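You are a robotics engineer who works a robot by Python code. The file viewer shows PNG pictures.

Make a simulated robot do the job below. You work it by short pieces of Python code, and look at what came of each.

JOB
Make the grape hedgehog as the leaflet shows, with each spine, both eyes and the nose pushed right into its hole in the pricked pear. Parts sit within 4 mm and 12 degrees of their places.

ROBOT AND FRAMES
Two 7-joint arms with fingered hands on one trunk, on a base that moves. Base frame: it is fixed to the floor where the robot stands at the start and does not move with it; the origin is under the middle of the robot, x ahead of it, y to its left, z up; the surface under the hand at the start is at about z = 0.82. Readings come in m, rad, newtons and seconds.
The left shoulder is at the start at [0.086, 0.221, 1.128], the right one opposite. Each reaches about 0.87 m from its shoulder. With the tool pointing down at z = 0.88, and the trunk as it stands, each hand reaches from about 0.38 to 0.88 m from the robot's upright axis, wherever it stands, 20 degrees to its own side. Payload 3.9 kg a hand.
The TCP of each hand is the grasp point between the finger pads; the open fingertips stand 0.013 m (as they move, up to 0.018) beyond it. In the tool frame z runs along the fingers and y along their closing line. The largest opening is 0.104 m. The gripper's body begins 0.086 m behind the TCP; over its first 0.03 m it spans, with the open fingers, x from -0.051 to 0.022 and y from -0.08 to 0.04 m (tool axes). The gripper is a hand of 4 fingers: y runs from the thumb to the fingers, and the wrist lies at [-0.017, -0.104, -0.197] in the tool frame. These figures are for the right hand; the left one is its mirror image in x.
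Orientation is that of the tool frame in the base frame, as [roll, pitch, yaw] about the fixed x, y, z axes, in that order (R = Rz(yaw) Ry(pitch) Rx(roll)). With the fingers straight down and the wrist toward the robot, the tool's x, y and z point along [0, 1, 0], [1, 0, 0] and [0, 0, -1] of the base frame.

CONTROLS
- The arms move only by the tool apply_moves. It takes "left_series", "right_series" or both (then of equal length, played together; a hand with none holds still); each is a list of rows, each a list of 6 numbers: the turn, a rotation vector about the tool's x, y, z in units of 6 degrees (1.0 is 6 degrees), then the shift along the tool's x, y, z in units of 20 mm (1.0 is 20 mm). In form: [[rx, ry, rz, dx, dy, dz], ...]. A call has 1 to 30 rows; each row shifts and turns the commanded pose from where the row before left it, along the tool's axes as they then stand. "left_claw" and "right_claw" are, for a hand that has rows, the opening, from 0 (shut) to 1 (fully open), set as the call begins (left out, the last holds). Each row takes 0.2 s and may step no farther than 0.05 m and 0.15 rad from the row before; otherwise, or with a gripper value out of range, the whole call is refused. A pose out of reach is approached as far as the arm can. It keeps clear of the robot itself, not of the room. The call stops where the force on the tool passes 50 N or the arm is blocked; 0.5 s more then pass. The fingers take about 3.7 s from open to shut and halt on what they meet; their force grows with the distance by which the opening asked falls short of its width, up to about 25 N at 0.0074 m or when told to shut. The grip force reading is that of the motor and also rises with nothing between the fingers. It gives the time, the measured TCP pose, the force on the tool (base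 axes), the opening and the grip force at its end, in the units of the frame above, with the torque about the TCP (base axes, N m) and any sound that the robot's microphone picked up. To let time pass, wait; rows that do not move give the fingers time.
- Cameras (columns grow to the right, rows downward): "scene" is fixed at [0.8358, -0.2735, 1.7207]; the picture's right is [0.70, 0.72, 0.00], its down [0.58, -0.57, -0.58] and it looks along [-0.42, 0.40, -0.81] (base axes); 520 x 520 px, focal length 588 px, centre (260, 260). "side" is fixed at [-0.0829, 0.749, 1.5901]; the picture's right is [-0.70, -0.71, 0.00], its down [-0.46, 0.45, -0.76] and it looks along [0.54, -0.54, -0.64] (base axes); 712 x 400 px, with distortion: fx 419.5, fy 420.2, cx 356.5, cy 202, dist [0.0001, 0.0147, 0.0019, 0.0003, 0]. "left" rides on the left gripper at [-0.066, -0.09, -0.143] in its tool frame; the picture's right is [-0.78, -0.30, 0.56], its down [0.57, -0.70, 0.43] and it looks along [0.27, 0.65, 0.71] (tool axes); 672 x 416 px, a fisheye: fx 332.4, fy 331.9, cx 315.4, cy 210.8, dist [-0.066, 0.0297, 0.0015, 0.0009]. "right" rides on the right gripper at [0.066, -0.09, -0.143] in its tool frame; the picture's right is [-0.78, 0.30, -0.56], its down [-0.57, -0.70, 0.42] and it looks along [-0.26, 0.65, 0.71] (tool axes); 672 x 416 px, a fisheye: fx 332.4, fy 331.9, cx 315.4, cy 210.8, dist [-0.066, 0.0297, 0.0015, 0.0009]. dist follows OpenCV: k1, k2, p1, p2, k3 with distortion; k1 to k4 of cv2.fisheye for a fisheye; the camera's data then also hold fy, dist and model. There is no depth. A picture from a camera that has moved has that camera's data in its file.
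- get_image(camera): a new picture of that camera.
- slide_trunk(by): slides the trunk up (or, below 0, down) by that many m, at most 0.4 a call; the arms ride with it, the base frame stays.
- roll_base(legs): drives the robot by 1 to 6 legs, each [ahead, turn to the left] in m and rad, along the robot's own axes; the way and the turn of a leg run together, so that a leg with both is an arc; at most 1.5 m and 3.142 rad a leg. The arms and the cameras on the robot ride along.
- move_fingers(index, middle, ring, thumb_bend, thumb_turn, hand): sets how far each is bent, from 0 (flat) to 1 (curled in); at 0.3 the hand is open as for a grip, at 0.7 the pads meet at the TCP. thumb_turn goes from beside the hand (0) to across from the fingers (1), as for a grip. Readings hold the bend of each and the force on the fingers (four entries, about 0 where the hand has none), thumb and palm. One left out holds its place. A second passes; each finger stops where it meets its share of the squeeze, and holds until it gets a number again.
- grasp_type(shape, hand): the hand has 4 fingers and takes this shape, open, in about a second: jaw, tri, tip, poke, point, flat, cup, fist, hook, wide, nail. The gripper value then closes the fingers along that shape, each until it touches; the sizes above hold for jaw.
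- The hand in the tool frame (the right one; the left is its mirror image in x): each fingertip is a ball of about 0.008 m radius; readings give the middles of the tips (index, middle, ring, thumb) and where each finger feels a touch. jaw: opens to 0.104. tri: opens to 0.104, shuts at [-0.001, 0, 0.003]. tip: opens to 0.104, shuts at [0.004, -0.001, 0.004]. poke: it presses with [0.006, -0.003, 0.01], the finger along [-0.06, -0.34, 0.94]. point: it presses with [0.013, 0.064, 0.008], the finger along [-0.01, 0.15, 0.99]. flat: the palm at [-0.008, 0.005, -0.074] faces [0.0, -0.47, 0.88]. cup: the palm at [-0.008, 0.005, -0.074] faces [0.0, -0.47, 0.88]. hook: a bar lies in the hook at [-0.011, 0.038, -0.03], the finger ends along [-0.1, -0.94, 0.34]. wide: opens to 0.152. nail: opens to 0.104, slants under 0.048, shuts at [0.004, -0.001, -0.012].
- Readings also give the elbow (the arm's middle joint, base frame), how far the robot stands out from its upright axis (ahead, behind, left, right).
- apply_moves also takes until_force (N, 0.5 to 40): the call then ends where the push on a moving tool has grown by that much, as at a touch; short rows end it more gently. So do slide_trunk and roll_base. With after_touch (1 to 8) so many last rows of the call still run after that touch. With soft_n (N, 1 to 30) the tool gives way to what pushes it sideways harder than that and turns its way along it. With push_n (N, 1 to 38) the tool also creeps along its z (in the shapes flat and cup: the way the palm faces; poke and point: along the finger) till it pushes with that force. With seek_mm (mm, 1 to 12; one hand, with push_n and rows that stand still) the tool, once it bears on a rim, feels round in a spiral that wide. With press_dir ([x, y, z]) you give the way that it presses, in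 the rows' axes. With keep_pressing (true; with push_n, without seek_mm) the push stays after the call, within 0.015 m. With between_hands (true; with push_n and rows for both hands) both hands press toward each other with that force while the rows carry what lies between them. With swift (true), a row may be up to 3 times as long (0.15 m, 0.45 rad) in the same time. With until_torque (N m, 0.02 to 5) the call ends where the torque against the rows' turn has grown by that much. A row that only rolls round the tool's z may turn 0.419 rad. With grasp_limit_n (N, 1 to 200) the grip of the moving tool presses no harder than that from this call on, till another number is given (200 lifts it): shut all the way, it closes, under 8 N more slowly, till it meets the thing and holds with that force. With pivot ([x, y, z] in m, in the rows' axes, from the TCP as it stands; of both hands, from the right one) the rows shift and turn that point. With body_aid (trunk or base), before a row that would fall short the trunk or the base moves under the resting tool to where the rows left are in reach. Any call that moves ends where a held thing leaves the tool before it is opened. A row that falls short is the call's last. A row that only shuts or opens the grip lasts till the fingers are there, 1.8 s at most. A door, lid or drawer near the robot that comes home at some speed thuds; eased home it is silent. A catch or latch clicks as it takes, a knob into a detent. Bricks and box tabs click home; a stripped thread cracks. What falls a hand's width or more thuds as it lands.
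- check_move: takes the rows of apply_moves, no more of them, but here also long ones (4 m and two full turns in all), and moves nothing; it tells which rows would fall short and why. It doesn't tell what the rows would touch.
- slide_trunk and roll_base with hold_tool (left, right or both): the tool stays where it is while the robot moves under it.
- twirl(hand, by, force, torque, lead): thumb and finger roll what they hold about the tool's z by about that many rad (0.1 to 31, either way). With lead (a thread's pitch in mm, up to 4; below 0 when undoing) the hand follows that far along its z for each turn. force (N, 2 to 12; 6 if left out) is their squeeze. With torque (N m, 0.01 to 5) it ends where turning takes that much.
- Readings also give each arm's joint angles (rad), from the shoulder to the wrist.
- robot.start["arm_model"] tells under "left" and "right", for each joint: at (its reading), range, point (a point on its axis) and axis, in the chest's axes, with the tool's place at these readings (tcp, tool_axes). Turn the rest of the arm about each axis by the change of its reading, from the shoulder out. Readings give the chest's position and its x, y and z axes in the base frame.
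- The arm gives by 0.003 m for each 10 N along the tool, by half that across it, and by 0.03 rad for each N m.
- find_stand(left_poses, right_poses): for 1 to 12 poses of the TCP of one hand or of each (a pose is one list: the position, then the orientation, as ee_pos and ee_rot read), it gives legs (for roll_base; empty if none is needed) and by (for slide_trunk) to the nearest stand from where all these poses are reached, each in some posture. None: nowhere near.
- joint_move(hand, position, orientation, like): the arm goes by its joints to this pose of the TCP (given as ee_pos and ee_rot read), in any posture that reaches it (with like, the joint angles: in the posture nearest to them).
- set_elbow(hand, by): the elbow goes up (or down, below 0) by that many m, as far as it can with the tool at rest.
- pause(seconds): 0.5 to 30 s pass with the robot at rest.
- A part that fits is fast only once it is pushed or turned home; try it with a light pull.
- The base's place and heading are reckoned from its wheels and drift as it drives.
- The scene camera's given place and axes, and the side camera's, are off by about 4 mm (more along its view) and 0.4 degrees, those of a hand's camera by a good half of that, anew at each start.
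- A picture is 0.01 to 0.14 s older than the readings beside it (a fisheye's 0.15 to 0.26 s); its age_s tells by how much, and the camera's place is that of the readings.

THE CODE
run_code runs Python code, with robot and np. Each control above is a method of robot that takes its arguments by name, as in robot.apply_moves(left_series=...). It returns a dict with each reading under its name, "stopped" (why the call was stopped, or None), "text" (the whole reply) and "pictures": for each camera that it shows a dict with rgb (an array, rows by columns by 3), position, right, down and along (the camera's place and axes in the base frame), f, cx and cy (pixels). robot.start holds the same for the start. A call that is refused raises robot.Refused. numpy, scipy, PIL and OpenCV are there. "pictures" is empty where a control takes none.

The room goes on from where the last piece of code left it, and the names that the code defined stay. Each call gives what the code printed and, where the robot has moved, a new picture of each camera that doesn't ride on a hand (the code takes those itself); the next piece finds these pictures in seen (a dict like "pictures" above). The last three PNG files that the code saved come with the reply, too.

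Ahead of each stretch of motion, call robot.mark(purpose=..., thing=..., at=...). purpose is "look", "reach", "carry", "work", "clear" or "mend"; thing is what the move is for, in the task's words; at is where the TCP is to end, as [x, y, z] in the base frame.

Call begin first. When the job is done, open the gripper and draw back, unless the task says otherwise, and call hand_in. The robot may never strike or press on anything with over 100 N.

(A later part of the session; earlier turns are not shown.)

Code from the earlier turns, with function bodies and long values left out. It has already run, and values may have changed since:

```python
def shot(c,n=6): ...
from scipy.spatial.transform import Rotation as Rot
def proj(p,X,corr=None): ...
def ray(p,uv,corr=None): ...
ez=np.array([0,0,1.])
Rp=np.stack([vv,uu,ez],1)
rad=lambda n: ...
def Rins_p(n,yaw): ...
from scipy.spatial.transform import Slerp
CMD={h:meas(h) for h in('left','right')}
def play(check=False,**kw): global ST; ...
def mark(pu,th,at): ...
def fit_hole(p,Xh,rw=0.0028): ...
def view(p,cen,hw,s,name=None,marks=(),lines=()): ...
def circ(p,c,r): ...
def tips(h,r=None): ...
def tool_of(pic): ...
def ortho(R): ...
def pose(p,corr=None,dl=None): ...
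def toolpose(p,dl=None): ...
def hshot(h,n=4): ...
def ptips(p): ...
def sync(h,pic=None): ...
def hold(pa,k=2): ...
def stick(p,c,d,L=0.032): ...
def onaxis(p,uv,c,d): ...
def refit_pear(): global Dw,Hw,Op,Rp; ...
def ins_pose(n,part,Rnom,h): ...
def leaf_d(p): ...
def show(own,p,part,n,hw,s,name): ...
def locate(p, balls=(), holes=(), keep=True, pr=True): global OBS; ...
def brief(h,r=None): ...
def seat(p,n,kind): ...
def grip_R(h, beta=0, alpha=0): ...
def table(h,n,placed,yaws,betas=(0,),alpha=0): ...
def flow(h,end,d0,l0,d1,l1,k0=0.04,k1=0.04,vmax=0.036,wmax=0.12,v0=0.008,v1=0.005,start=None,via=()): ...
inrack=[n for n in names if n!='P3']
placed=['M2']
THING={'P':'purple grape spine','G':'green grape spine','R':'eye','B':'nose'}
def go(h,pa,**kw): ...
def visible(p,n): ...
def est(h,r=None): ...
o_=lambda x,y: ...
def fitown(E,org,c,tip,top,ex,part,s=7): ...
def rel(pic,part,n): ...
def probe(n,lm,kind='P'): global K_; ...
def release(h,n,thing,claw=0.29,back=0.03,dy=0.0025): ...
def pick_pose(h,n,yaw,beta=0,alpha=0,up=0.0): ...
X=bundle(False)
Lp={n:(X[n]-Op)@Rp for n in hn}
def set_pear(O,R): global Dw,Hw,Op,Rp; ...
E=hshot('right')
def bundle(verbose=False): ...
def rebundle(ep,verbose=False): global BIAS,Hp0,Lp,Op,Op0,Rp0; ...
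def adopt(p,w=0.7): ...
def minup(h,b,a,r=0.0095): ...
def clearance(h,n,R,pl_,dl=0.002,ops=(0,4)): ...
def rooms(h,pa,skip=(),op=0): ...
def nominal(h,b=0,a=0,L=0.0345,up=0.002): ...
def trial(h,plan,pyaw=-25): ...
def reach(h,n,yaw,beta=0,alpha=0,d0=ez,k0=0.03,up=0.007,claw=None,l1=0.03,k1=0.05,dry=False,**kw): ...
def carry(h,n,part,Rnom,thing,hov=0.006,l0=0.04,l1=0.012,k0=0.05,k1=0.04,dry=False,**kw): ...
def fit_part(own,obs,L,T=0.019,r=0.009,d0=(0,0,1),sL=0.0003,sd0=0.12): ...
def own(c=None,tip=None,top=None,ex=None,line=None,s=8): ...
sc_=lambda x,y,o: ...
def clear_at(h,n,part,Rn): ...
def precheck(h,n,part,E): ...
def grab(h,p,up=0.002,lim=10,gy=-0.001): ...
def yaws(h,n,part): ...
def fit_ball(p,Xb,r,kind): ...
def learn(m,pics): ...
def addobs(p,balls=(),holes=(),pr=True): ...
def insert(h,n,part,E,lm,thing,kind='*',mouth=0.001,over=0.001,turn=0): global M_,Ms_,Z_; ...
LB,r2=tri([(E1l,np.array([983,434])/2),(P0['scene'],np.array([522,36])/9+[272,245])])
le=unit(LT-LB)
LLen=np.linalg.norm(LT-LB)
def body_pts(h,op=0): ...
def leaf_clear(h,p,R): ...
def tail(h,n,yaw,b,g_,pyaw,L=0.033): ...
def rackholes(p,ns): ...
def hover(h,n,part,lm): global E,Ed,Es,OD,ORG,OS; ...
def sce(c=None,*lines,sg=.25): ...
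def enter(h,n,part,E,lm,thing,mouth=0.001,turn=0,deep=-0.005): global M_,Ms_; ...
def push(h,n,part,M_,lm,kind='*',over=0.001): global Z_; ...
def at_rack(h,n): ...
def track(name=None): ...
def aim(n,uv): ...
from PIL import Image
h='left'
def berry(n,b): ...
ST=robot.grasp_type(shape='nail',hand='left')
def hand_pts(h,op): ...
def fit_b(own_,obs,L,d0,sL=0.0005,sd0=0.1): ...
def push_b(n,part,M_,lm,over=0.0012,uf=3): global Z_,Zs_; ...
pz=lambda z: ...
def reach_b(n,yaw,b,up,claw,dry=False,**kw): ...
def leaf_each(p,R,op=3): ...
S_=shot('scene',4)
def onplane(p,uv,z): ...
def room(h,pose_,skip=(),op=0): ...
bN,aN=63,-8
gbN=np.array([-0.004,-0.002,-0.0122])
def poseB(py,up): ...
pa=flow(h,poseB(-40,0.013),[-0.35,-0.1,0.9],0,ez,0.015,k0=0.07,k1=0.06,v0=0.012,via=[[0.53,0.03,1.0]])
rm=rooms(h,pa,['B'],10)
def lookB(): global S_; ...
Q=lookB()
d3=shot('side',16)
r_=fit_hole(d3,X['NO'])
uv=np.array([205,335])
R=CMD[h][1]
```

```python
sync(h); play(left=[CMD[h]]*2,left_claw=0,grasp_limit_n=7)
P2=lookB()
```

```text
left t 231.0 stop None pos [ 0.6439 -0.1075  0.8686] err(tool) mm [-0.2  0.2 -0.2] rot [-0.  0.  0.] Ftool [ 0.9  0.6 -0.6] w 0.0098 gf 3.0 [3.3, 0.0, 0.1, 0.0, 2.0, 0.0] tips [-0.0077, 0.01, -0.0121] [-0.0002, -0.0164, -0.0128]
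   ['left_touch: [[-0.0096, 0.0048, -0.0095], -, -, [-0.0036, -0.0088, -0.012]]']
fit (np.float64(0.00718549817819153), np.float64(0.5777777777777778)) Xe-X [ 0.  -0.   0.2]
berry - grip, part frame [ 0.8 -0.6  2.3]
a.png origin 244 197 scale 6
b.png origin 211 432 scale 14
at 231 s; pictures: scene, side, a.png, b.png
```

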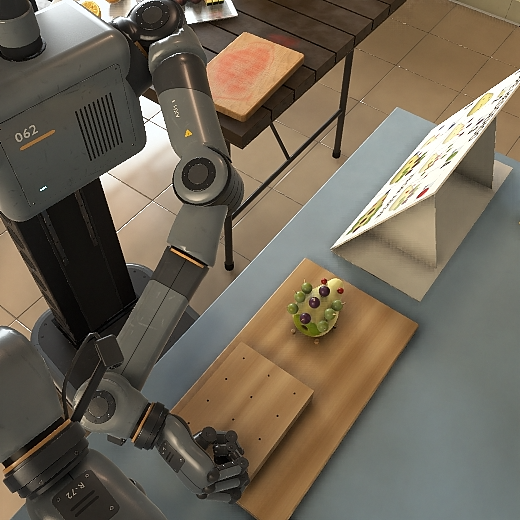

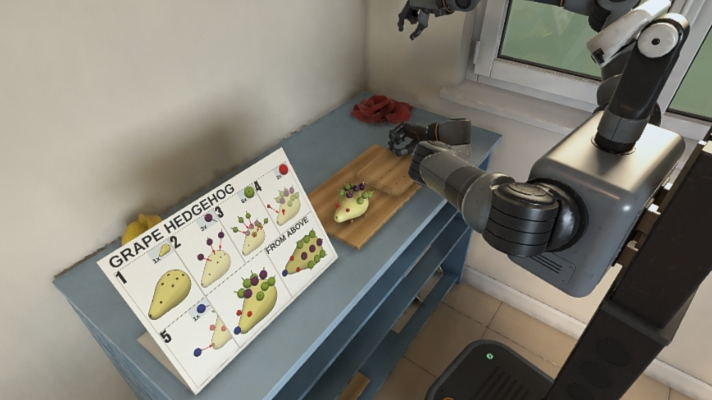

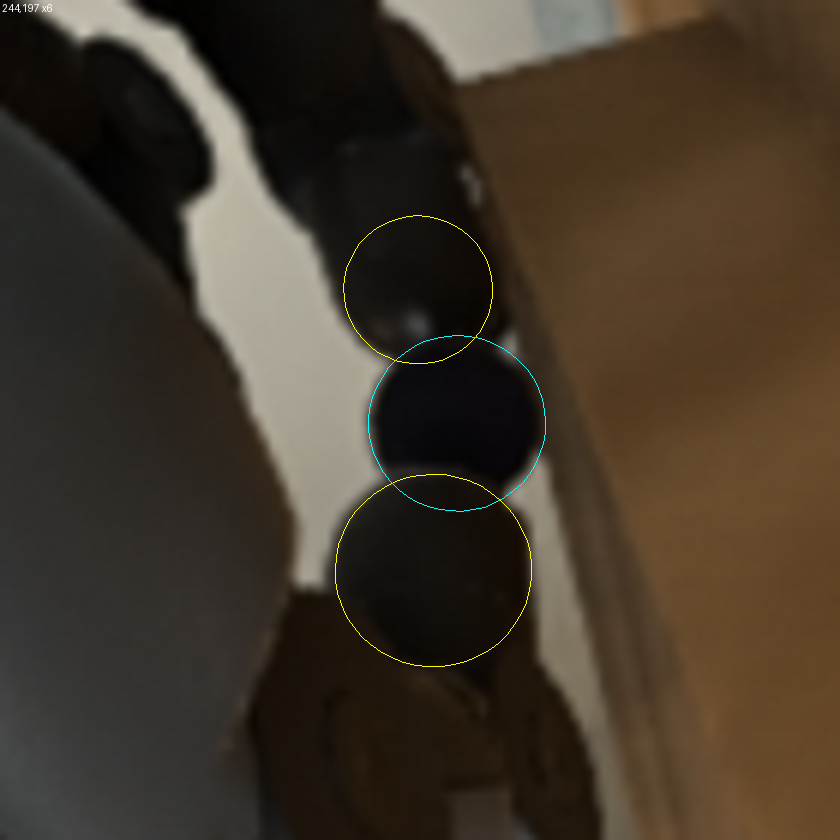

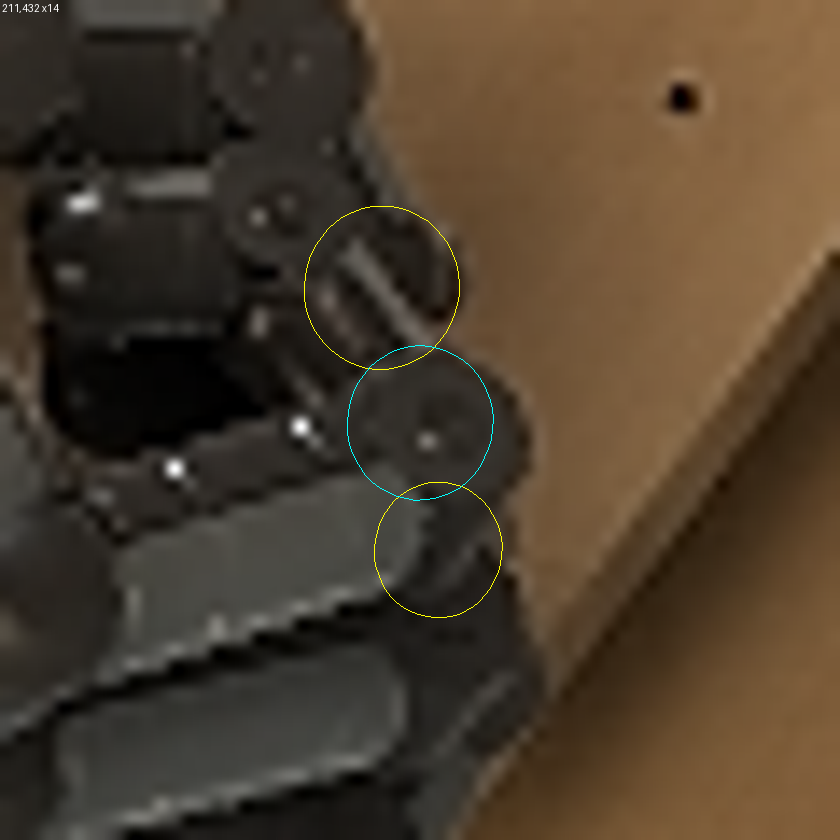

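```python
sync(h); p0,R=CMD[h]; d_=R.T@(-ez); part=(np.array([-0.0057,-0.0025,-0.011]),d_,0.0205)
Rn=Rp@Rins_p('NO',-42)@grip_R(h,bN,aN).T
mark('carry',THING['B'],ins_pose('NO',part,Rn,0.005)[0])
play(left=hold([(p0+ez*z,R) for z in (0.003,0.009)],1))
P3=hshot(h,8); tp,tR=toolpose(P3)
view(P3,proj(P3,tp+tR@part[0])[0],45,10,'a.png',lines=[(circ(P3,tp+tR@part[0],0.0073),'cyan')],marks=[(proj(P3,tp+tR@(part[0]+d_*.015))[0],'yellow')]);
```

```text
left t 231.9 stop None pos [ 0.6429 -0.108   0.8775] err(tool) mm [-0.4 -0.6 -0.7] rot [-0.1  0.   0. ] Ftool [-0.1 -0.2 -0.4] w 0.01 gf 2.9 [2.1, 0.0, 0.1, 0.0, 1.9, 0.0] tips [-0.0077, 0.01, -0.0121] [-0.0002, -0.0164, -0.0128]
   ['left_touch: [[-0.006, 0.004, -0.0113], -, -, [-0.0029, -0.0098, -0.0103]]']
a.png origin 274 221 scale 10
at 232 s; pictures: scene, side, a.png
```

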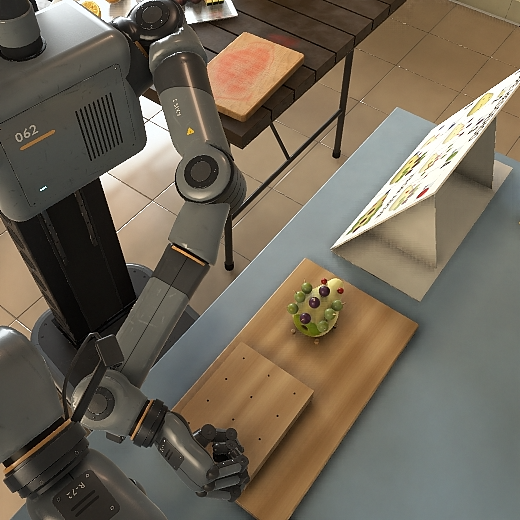

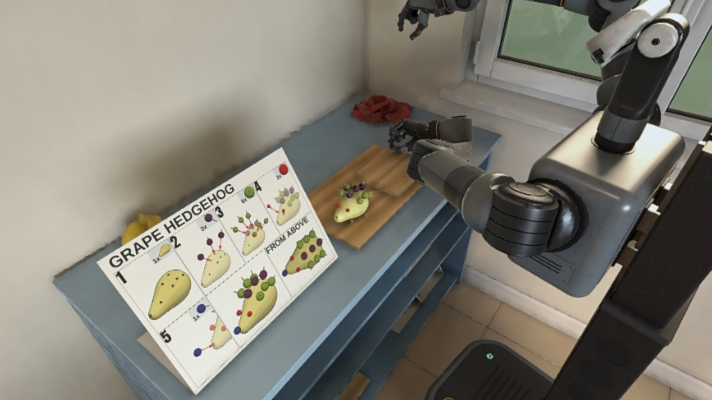

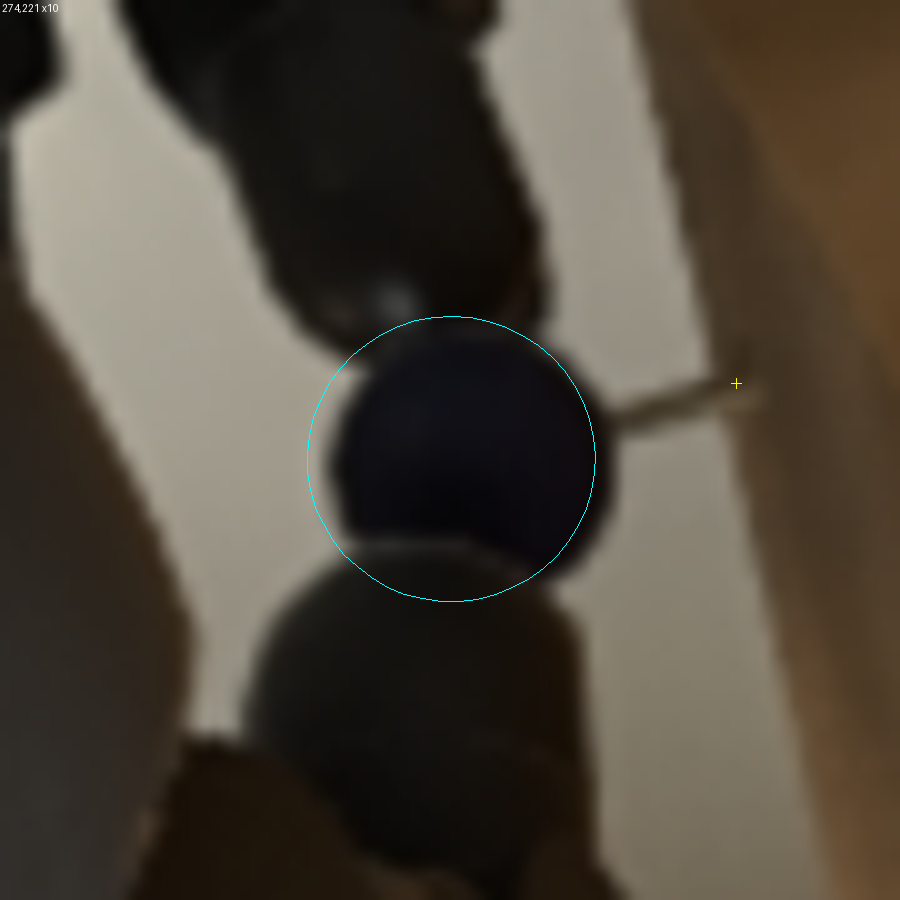

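```python
inrack.remove('B'); part=(part[0]+d_*0.0011+[0,-0.0005,0],d_,0.0205)
Hw['NO']=Hw['NO']+Rp[:,0]*0.0006
for yaw in (-50,-42,-35):
    Rn=Rp@Rins_p('NO',yaw)@grip_R(h,bN,aN).T
    print(yaw,[rooms(h,[ins_pose('NO',part,Rn,z)],op=3) for z in (0.004,-0.0135)])
Rn=Rp@Rins_p('NO',-45)@grip_R(h,bN,aN).T; pe,Re=ins_pose('NO',part,Rn,0.004); pre=(pe+[0,-0.006,0.016],Re)
sync(h); pa=flow(h,pre,ez,0.016,[-0.2,-0.45,0.87],0.012,k0=0.05,k1=0.06,v0=0.006,via=[[0.55,0.06,1.02]])
tp_=[p+R@(part[0]+part[1]*part[2]) for p,R in pa]
for (p,R),t in zip(pa,tp_):
    print(t.round(3),rooms(h,[(p,R)],op=3),round(1000*min(np.linalg.norm(t-Hw[m]-Dw[m]*a)-r_ for m in placed for a,r_ in((.01,.0095),(.029,.001))[:1+(m[0]!='E')])))
print(play(left=pa+[(pe,Re),ins_pose('NO',part,Rn,-0.015)],check=True).split('\n')[0])
```

```text
-50 [{'board': 27.7, 'rack': 184.8, 'parts': 999, 'spines': 27.3, 'leaf': 7.8, 'pear': 19.5}, {'board': 15.9, 'rack': 170.1, 'parts': 999, 'spines': 10.0, 'leaf': 18.0, 'pear': 3.6}]
-42 [{'board': 31.1, 'rack': 175.8, 'parts': 999, 'spines': 27.2, 'leaf': 6.3, 'pear': 19.5}, {'board': 20.1, 'rack': 160.4, 'parts': 999, 'spines': 9.9, 'leaf': 17.6, 'pear': 3.6}]
-35 [{'board': 34.1, 'rack': 169.1, 'parts': 999, 'spines': 27.5, 'leaf': 4.9, 'pear': 19.5}, {'board': 23.5, 'rack': 153.1, 'parts': 999, 'spines': 10.3, 'leaf': 17.2, 'pear': 3.6}]
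[ 0.635 -0.118  0.864] {'board': 31.1, 'rack': 17.3, 'parts': 999, 'spines': 202.5, 'leaf': 401.2, 'pear': 213.2} 236
[ 0.635 -0.117  0.877] {'board': 42.4, 'rack': 30.4, 'parts': 999, 'spines': 201.2, 'leaf': 399.9, 'pear': 214.3} 233
[ 0.631 -0.109  0.892] {'board': 55.0, 'rack': 45.4, 'parts': 999, 'spines': 192.1, 'leaf': 390.0, 'pear': 208.0} 222
[ 0.624 -0.094  0.906] {'board': 69.3, 'rack': 55.0, 'parts': 999, 'spines': 176.0, 'leaf': 372.3, 'pear': 194.7} 205
[ 0.614 -0.073  0.919] {'board': 86.6, 'rack': 69.5, 'parts': 999, 'spines': 154.8, 'leaf': 348.5, 'pear': 176.5} 182
[ 0.602 -0.047  0.931] {'board': 103.9, 'rack': 83.7, 'parts': 999, 'spines': 129.7, 'leaf': 319.3, 'pear': 154.3} 155
[ 0.589 -0.018  0.94 ] {'board': 117.7, 'rack': 91.7, 'parts': 999, 'spines': 103.5, 'leaf': 286.7, 'pear': 130.6} 126
[0.577 0.013 0.947] {'board': 122.5, 'rack': 96.4, 'parts': 999, 'spines': 79.6, 'leaf': 253.8, 'pear': 108.3} 97
[0.565 0.043 0.951] {'board': 124.2, 'rack': 103.4, 'parts': 999, 'spines': 61.2, 'leaf': 216.3, 'pear': 87.9} 70
[0.553 0.075 0.952] {'board': 122.8, 'rack': 116.4, 'parts': 999, 'spines': 49.7, 'leaf': 178.8, 'pear': 71.3} 49
[0.543 0.105 0.95 ] {'board': 118.3, 'rack': 131.4, 'parts': 999, 'spines': 35.1, 'leaf': 143.5, 'pear': 60.7} 38
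[0.534 0.132 0.945] {'board': 111.4, 'rack': 147.6, 'parts': 999, 'spines': 33.2, 'leaf': 112.2, 'pear': 56.5} 22
[0.528 0.156 0.939] {'board': 102.6, 'rack': 161.7, 'parts': 999, 'spines': 27.4, 'leaf': 84.9, 'pear': 56.0} 25
[0.524 0.176 0.93 ] {'board': 92.4, 'rack': 171.9, 'parts': 999, 'spines': 23.8, 'leaf': 61.7, 'pear': 52.7} 14
[0.521 0.192 0.92 ] {'board': 81.4, 'rack': 178.3, 'parts': 999, 'spines': 29.2, 'leaf': 42.5, 'pear': 49.6} 22
[0.52  0.205 0.91 ] {'board': 70.2, 'rack': 182.1, 'parts': 999, 'spines': 33.5, 'leaf': 27.7, 'pear': 44.4} 20
[0.521 0.213 0.9  ] {'board': 59.5, 'rack': 183.0, 'parts': 999, 'spines': 36.8, 'leaf': 18.0, 'pear': 37.4} 18
[0.523 0.217 0.891] {'board': 50.8, 'rack': 181.6, 'parts': 999, 'spines': 33.5, 'leaf': 13.7, 'pear': 31.9} 18
[0.525 0.22  0.886] {'board': 45.1, 'rack': 180.5, 'parts': 999, 'spines': 32.2, 'leaf': 12.2, 'pear': 29.0} 21
every row is in reach
at 232 s; pictures: scene, side
```

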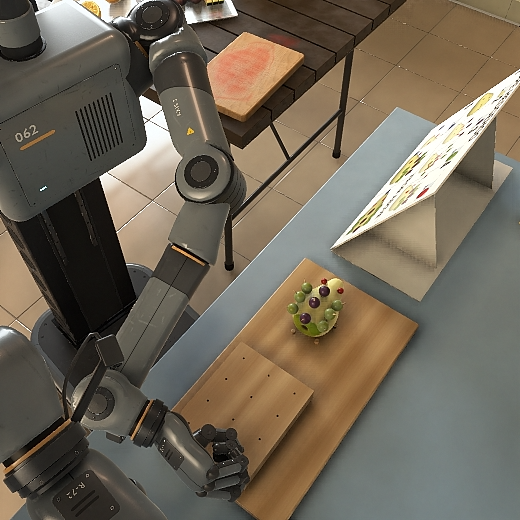

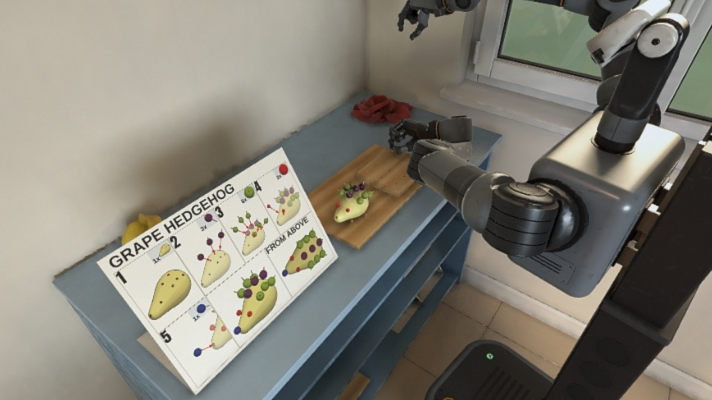

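```python
sync(h); pa=flow(h,pre,ez,0.016,[-0.2,-0.4,0.9],0.012,k0=0.05,k1=0.075,v0=0.006,via=[[0.55,0.07,1.03]])
rm=rooms(h,pa,op=3); print(len(pa),rm); assert min(rm.values())>10
go(h,hold(pa,2))
lm=['cM1','cM2','cN1','cN2','cF1','cEF','cEN']
hover(h,'NO',part,lm)
Image.fromarray(E['rgb']).resize((1344,832),Image.LANCZOS).save('c.png')
```

```text
19 {'board': 31.2, 'rack': 17.5, 'parts': 999, 'spines': 30.6, 'leaf': 12.2, 'pear': 29.0}
left t 236.4 stop None pos [0.5308 0.2442 0.8935] err(tool) mm [ 0.5  1.  -0.4] rot [0.3 0.2 0. ] Ftool [ 0.1 -0.  -0. ] w 0.0086 gf 2.8 [3.0, 0.0, 0.0, 0.1, 3.0, 0.0] tips [-0.0077, 0.0089, -0.0117] [-0.0002, -0.0164, -0.0128]
   ['left_touch: [[-0.0072, 0.0041, -0.0104], -, -, [-0.0037, -0.0101, -0.0111]]']
cM1 [-0.28 -0.32] 9.15 0.82 | cM2 [-0.31 -0.49] 9.18 0.9 | cN1 [-0.81 -0.2 ] 9.37 0.82 | cN2 [0.57 0.5 ] 9.51 0.79 | cF1 [-0.94 -3.32] 10.67 0.42 | cEF [0.59 0.32] 5.17 0.8 | cEN [-0.02  0.  ] 5.23 1.0 | 
dl [ 0.2 -0.   0.  -0.2 -0.2 -1.6]
tip height mm 8.6 lateral(tool) [ -6.6   9.1 -11.1] angle 0.2
a.png origin 279 195 scale 8
b.png origin 316 245 scale 16
at 236 s; pictures: scene, side, a.png, b.png, c.png
```

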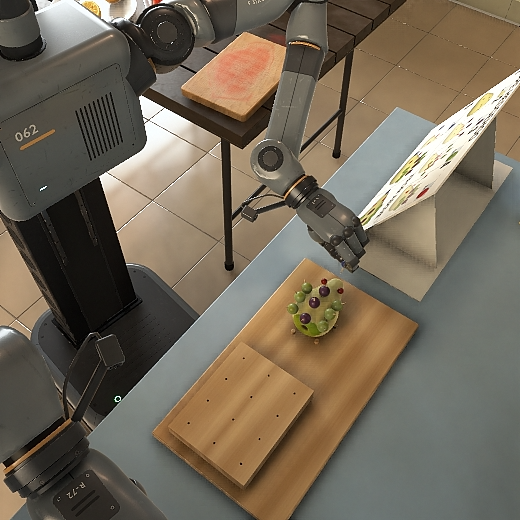

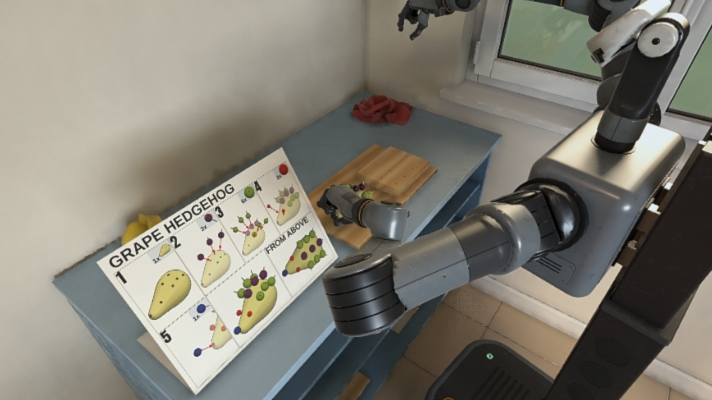

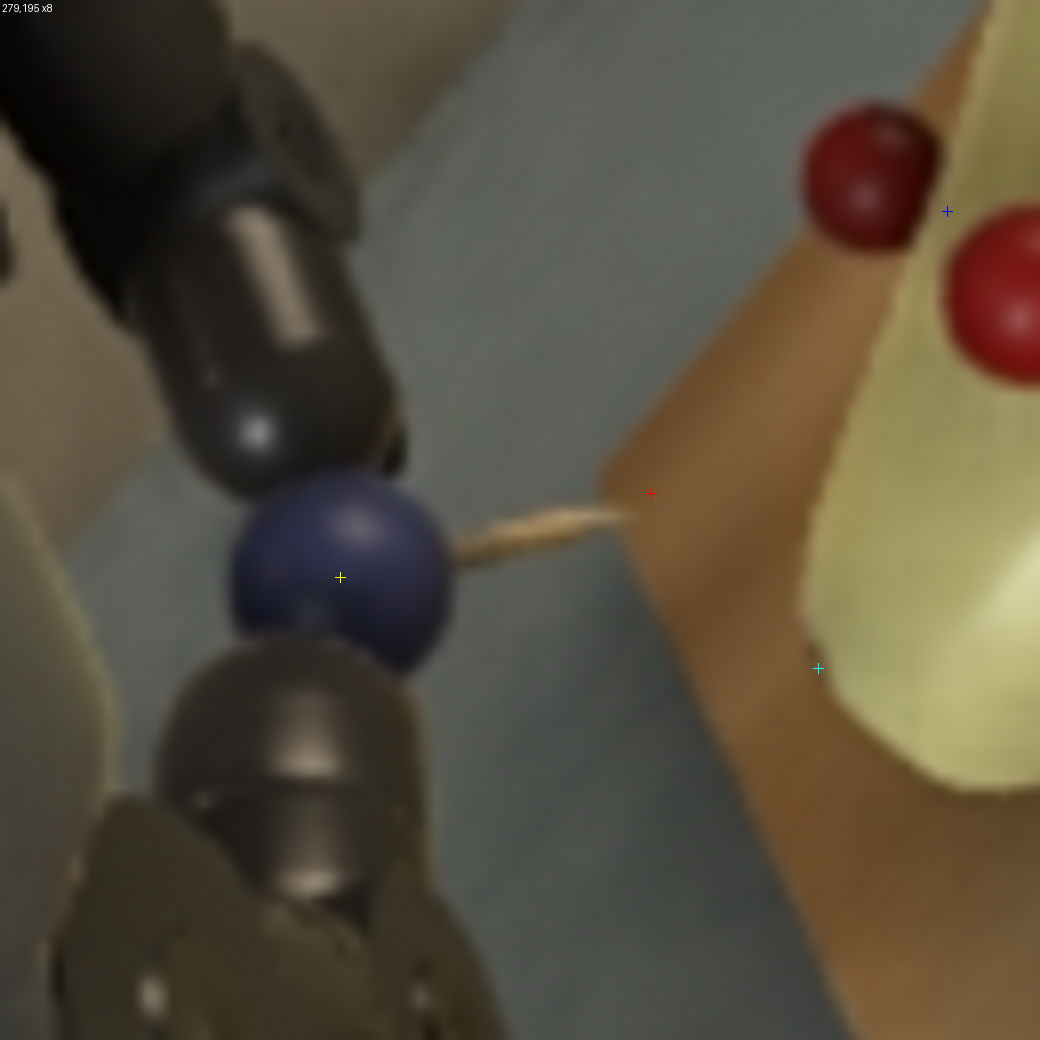

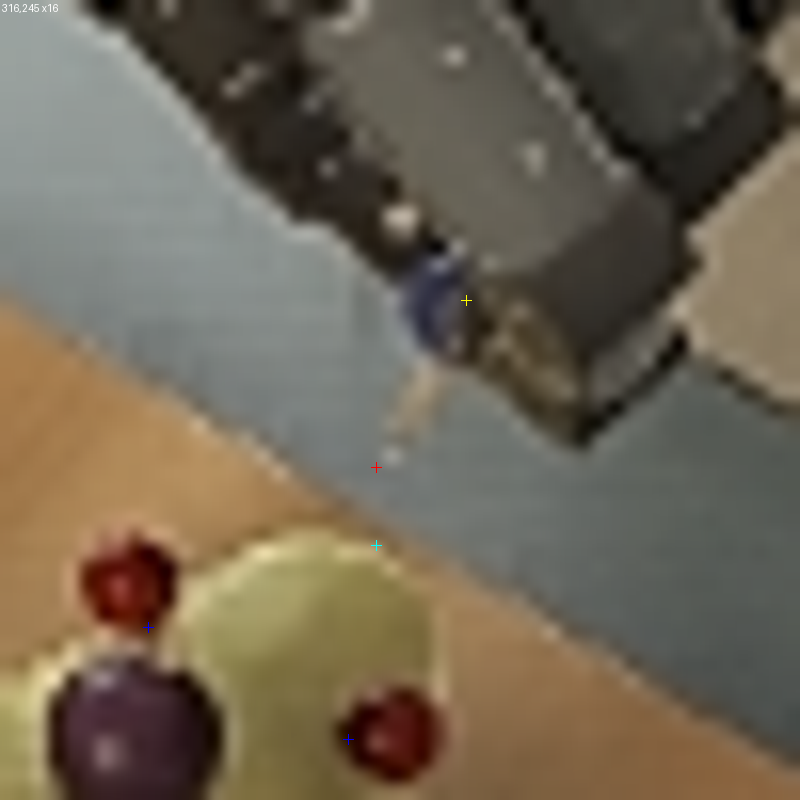

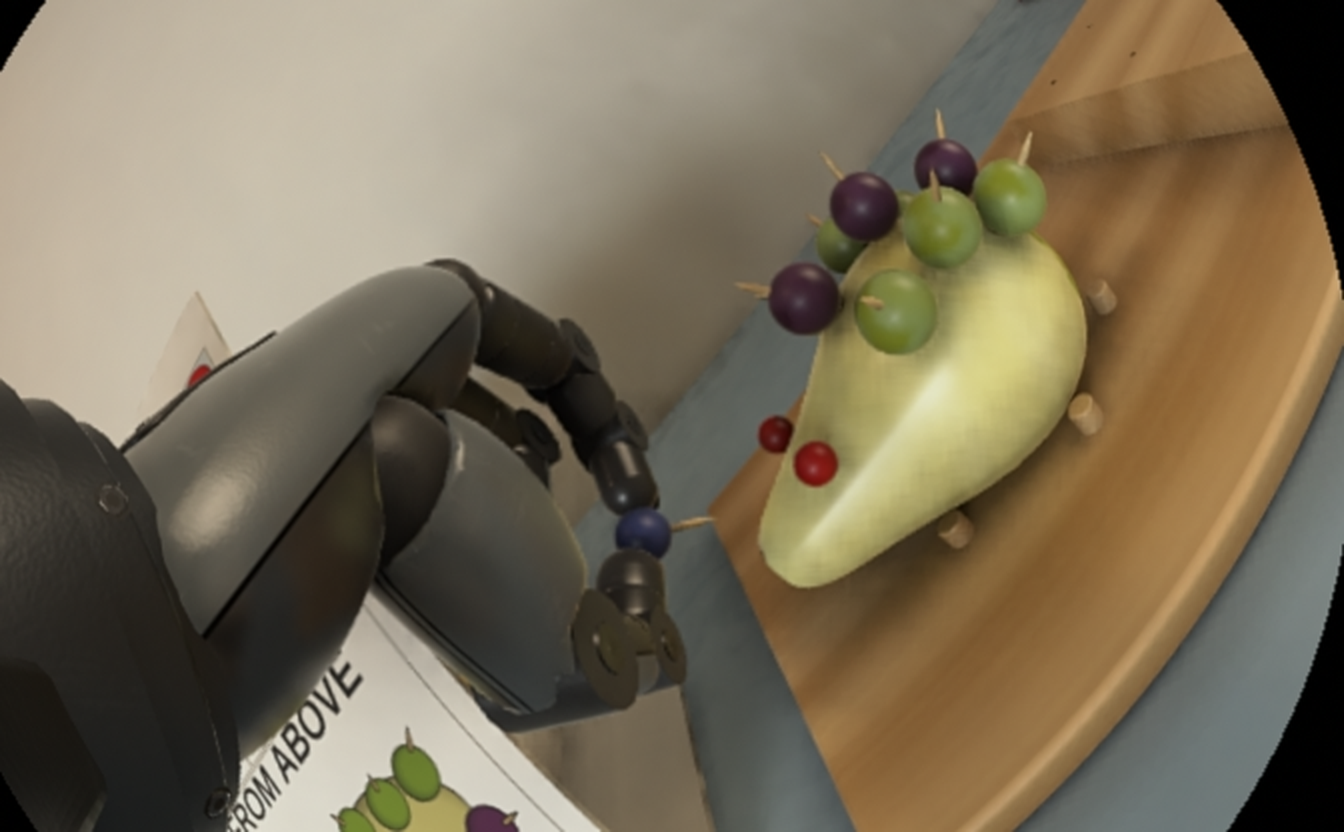

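```python
lm=['cM1','cM2','cN1','cN2','cN3','cEF','cEN']
E=hshot(h,12); locate(E,[],lm,keep=False)
ob=own((341,578),(636,514),line=(520,538))+sce(None,(422,392),(403,428))
pt=fit_b(E,ob,0.0195,d_,sL=0.002,sd0=0.07); rel(E,pt,'NO')
uv=proj(E,Hw['NO'])[0]
view(E,uv,22,20,'a.png',marks=[(uv,'cyan')],lines=[(proj(E,[Hw['NO']+Dw['NO']*.002,Hw['NO']+Dw['NO']*.01]),'red')])
Es=shot('scene',10); uv=proj(Es,Hw['NO'])[0]
view(Es,uv,16,26,'b.png',marks=[(uv,'cyan')],lines=[(proj(Es,[Hw['NO']+Dw['NO']*.002,Hw['NO']+Dw['NO']*.01]),'red')])
tp,tR=toolpose(E); view(Ed,proj(Ed,tp)[0],50,9,'c.png',lines=[(circ(Ed,tp+tR@x[:3],x[3]),'cyan') for x in body_pts(h,2) if x[0]>.03]+[(proj(Ed,[LB,LB+le*LLen]),'red')]);
```

```text
cM1 [-0.32 -0.4 ] 9.16 0.84 | cM2 [-0.34 -0.6 ] 9.19 0.91 | cN1 [-0.85 -0.32] 9.38 0.83 | cN2 [0.55 0.38] 9.51 0.77 | cN3 [0.18 0.48] 9.51 0.66 | cEF [0.58 0.3 ] 5.19 0.79 | cEN [-0.07 -0.04] 5.24 1.0 | 
dl [ 0.1 -0.   0.  -0.3 -0.2 -1.5]
c [ -6.6  -3.  -10.2] mid [ -5.4  -3.  -10.8] d [-0.864 -0.116  0.489] d0 [-0.887 -0.095  0.452] L 19.3 tip [-23.2  -5.3  -0.8] res [-0.1  0.2 -0.  -0.3  0.1  0.2  0.  -0.6  0.   0.2  0.5 -0.7  0.1 -0.1] sd [0.0002 0.0003 0.0004 0.0322 0.0306 0.0004]
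tip height mm 9.8 lateral(tool) [ -6.1   8.7 -10.2] angle 3.0
a.png origin 359 256 scale 20
b.png origin 323 263 scale 26
c.png origin 278 162 scale 9
at 236 s; pictures: a.png, b.png, c.png
```

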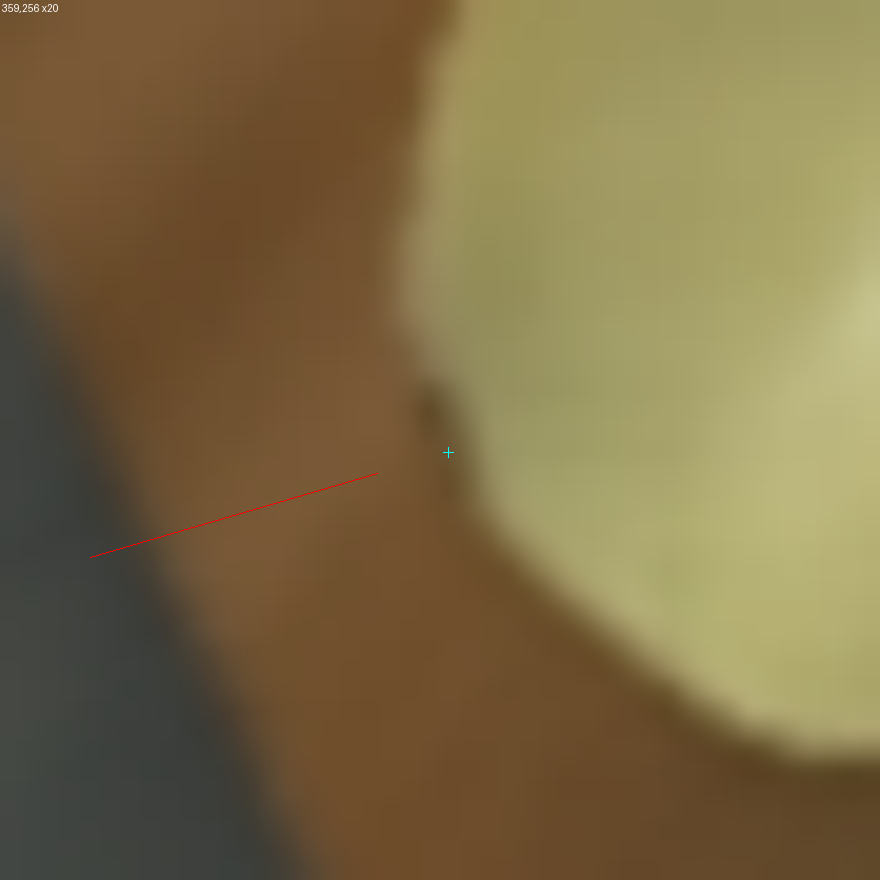

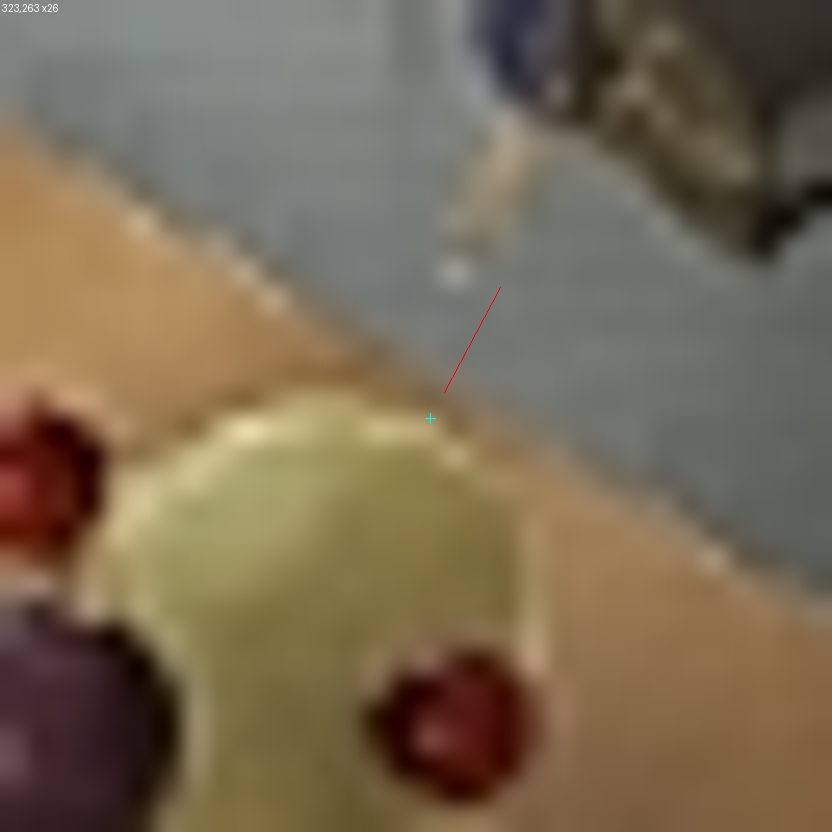

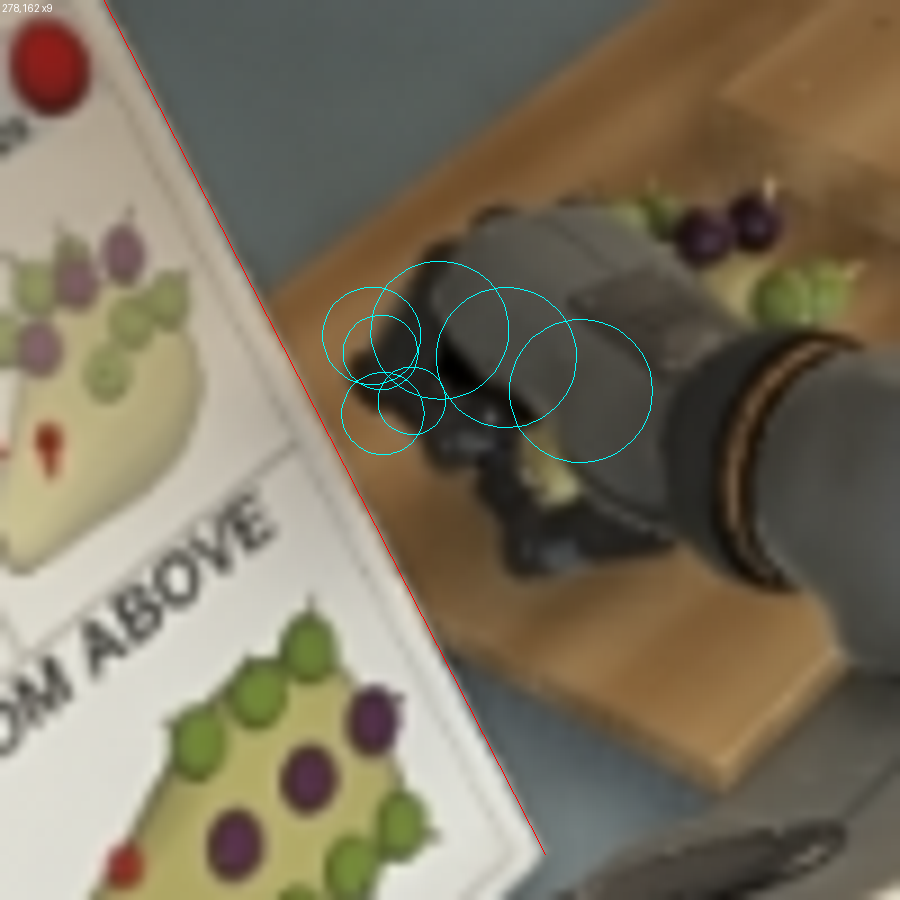

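```python
part=pt; sync(h,E); adopt(E); Rn=CMD[h][1]; pe,Re=ins_pose('NO',part,Rn,0.0015); tl=part[0]+part[1]*part[2]
t0=CMD[h][0]+CMD[h][1]@tl; t2=pe+Re@tl; t1=t2+Dw['NO']*0.003; sl=Slerp([0,1],Rot.from_matrix([CMD[h][1],Re]))
pa=[((1-u)**2*t0+2*u*(1-u)*t1+u*u*t2-sl(u).as_matrix()@tl,sl(u).as_matrix()) for u in (0.2,0.45,0.72,1)]
print(rooms(h,pa,op=3))
mark('work',THING['B'],ins_pose('NO',part,Rn,-0.012)[0])
go(h,hold(pa,2))
hover(h,'NO',part,lm)
```

```text
{'board': 26.8, 'rack': 179.5, 'parts': 999, 'spines': 24.6, 'leaf': 5.7, 'pear': 16.1}
left t 237.7 stop None pos [0.5305 0.2468 0.8745] err(tool) mm [ 0.3 -0.  -0.4] rot [-0.  -0.3 -0.1] Ftool [0.1 0.3 0.5] w 0.0086 gf 3.4 [2.9, 0.0, 0.0, 0.1, 3.1, 0.0] tips [-0.0077, 0.0089, -0.0117] [-0.0002, -0.0164, -0.0128]
   ['left_touch: [[-0.0069, 0.0047, -0.0098], -, -, [-0.003, -0.0096, -0.0108]]']
cM1 [-0.29 -0.79] 9.18 0.81 | cM2 [-0.46 -1.05] 9.2 0.94 | cN1 [-0.71  0.08] 9.19 0.66 | cN2 [0.33 0.03] 9.54 0.77 | cN3 [0.29 0.72] 9.67 0.59 | cEF [0.64 0.45] 5.21 0.89 | cEN [0.02 0.16] 5.24 0.93 | 
dl [ 0.   0.   0.1  0.4 -0.6 -0.2]
tip height mm 1.4 lateral(tool) [-0.2  0.3 -0.2] angle 0.3
a.png origin 278 197 scale 8
b.png origin 316 249 scale 16
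at 238 s; pictures: scene, side, a.png, b.png
```

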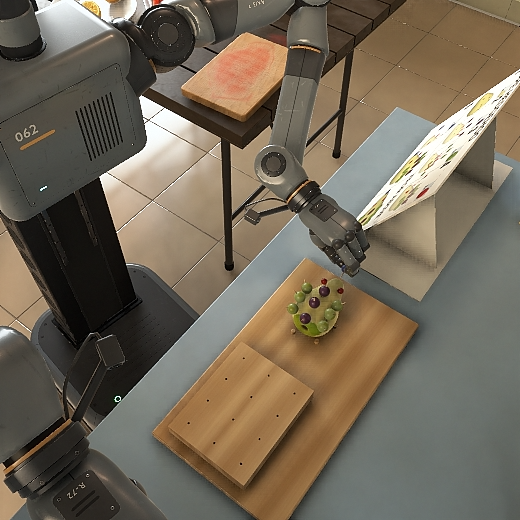

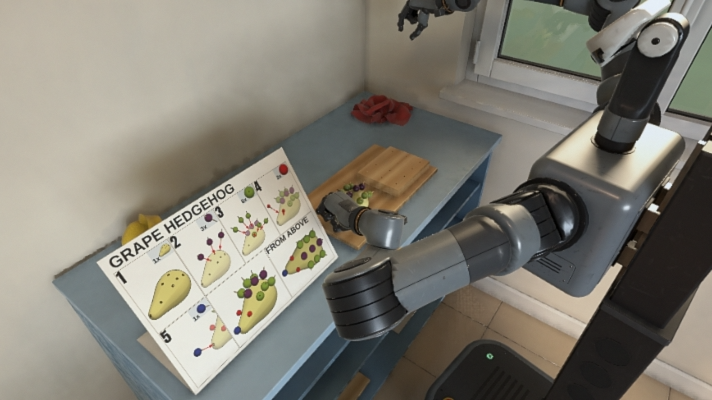

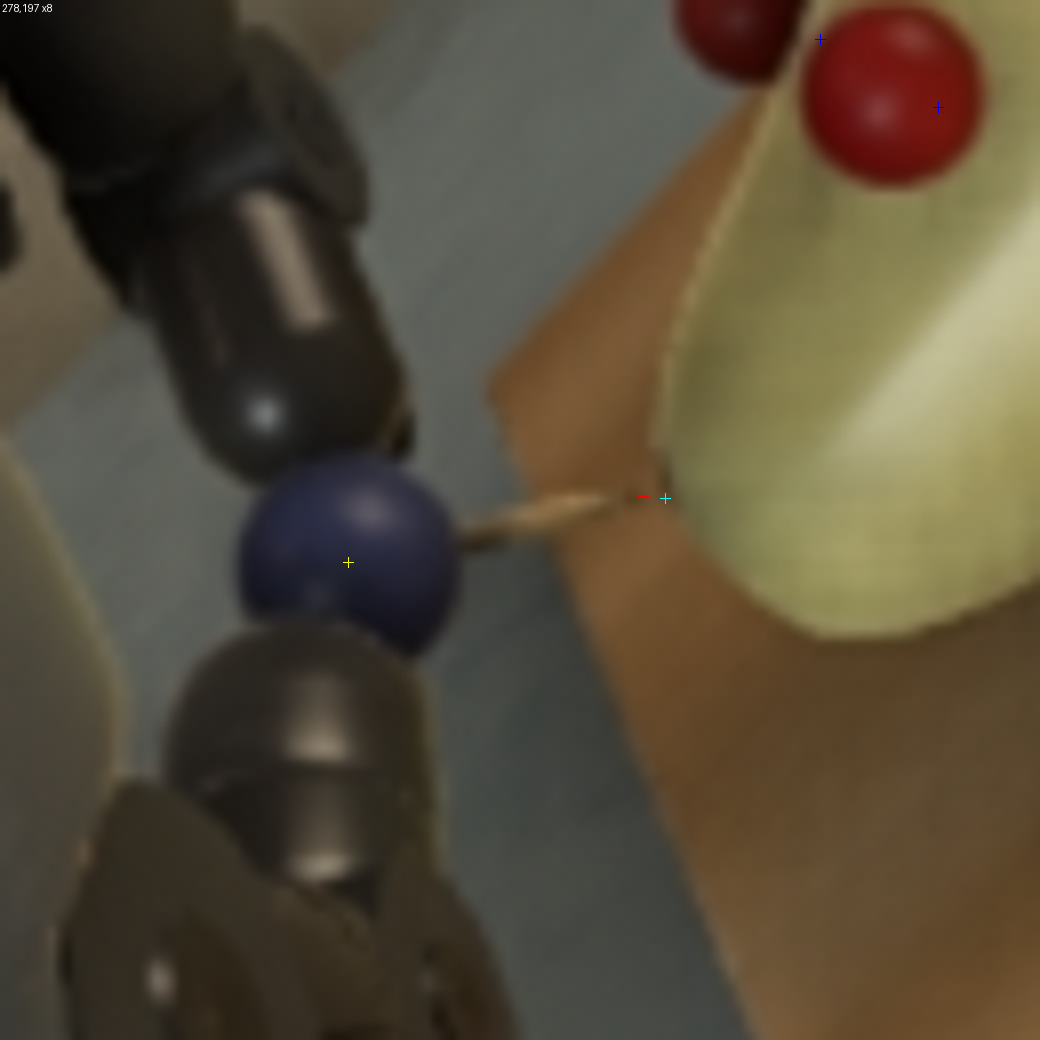

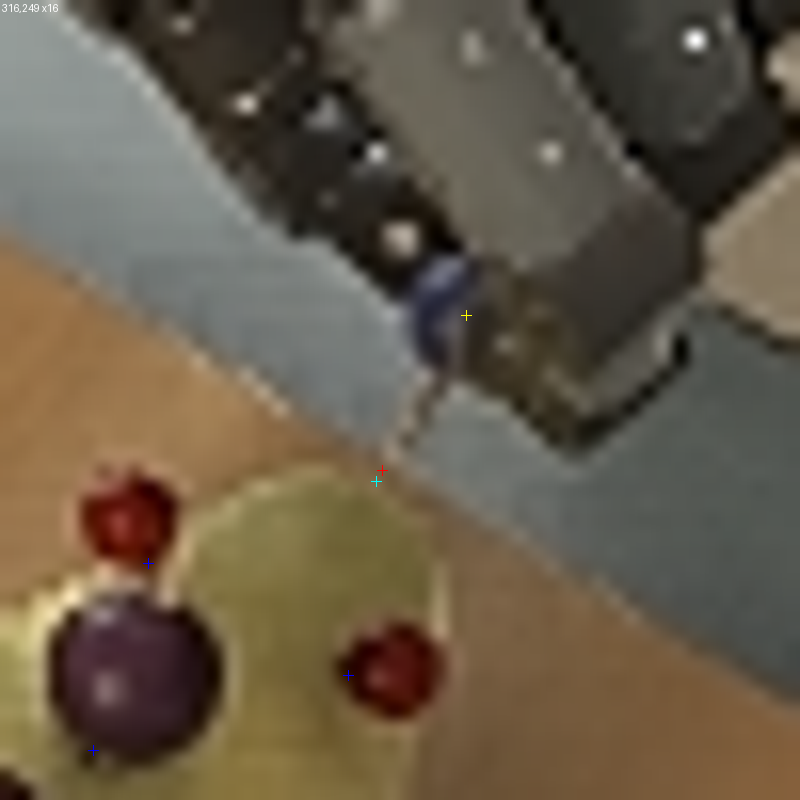

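```python
aim('NO',(667,493)); sync(h,E); Rn=CMD[h][1]
play(left=hold([ins_pose('NO',part,Rn,z) for z in (-0.0005,-0.0025,-0.005)],2),until_force=2.5)
M_=hshot(h); locate(M_,[],lm,keep=False); rel(M_,part,'NO'); show(M_,M_,part,'NO',55,8,'a.png'); Ms_=shot('scene',4); show(M_,Ms_,part,'NO',25,16,'b.png');
```

```text
aim shift [ 0.1 -0.3  0.1]
left t 238.9 stop None pos [0.5316 0.2427 0.8706] err(tool) mm [ 1.6 -0.2 -0.2] rot [-0.3  0.1  0. ] Ftool [ 0.1  0.  -0.2] w 0.0086 gf 2.8 [3.2, 0.1, 0.0, 0.0, 3.0, 0.1] tips [-0.0077, 0.0089, -0.0117] [-0.0002, -0.0164, -0.0128]
   ['left_touch: [[-0.0061, 0.0049, -0.0102], -, -, [-0.0027, -0.0098, -0.0101]]']
cM1 [-0.25 -0.52] 9.18 0.88 | cM2 [-0.21 -0.58] 9.21 0.87 | cN1 [-1.05 -0.95] 9.61 0.56 | cN2 [0.56 0.48] 9.5 0.7 | cN3 [0.45 1.04] 9.59 0.68 | cEF [0.51 0.54] 5.16 0.74 | cEN [-0.2   0.09] 5.24 0.9 | 
dl [-0.1 -0.   0.1  0.2 -0.5 -0.2]
tip height mm -4.2 lateral(tool) [ 0.3 -0.1  0.5] angle 0.2
a.png origin 288 207 scale 8
b.png origin 315 252 scale 16
at 239 s; pictures: scene, side, a.png, b.png
```

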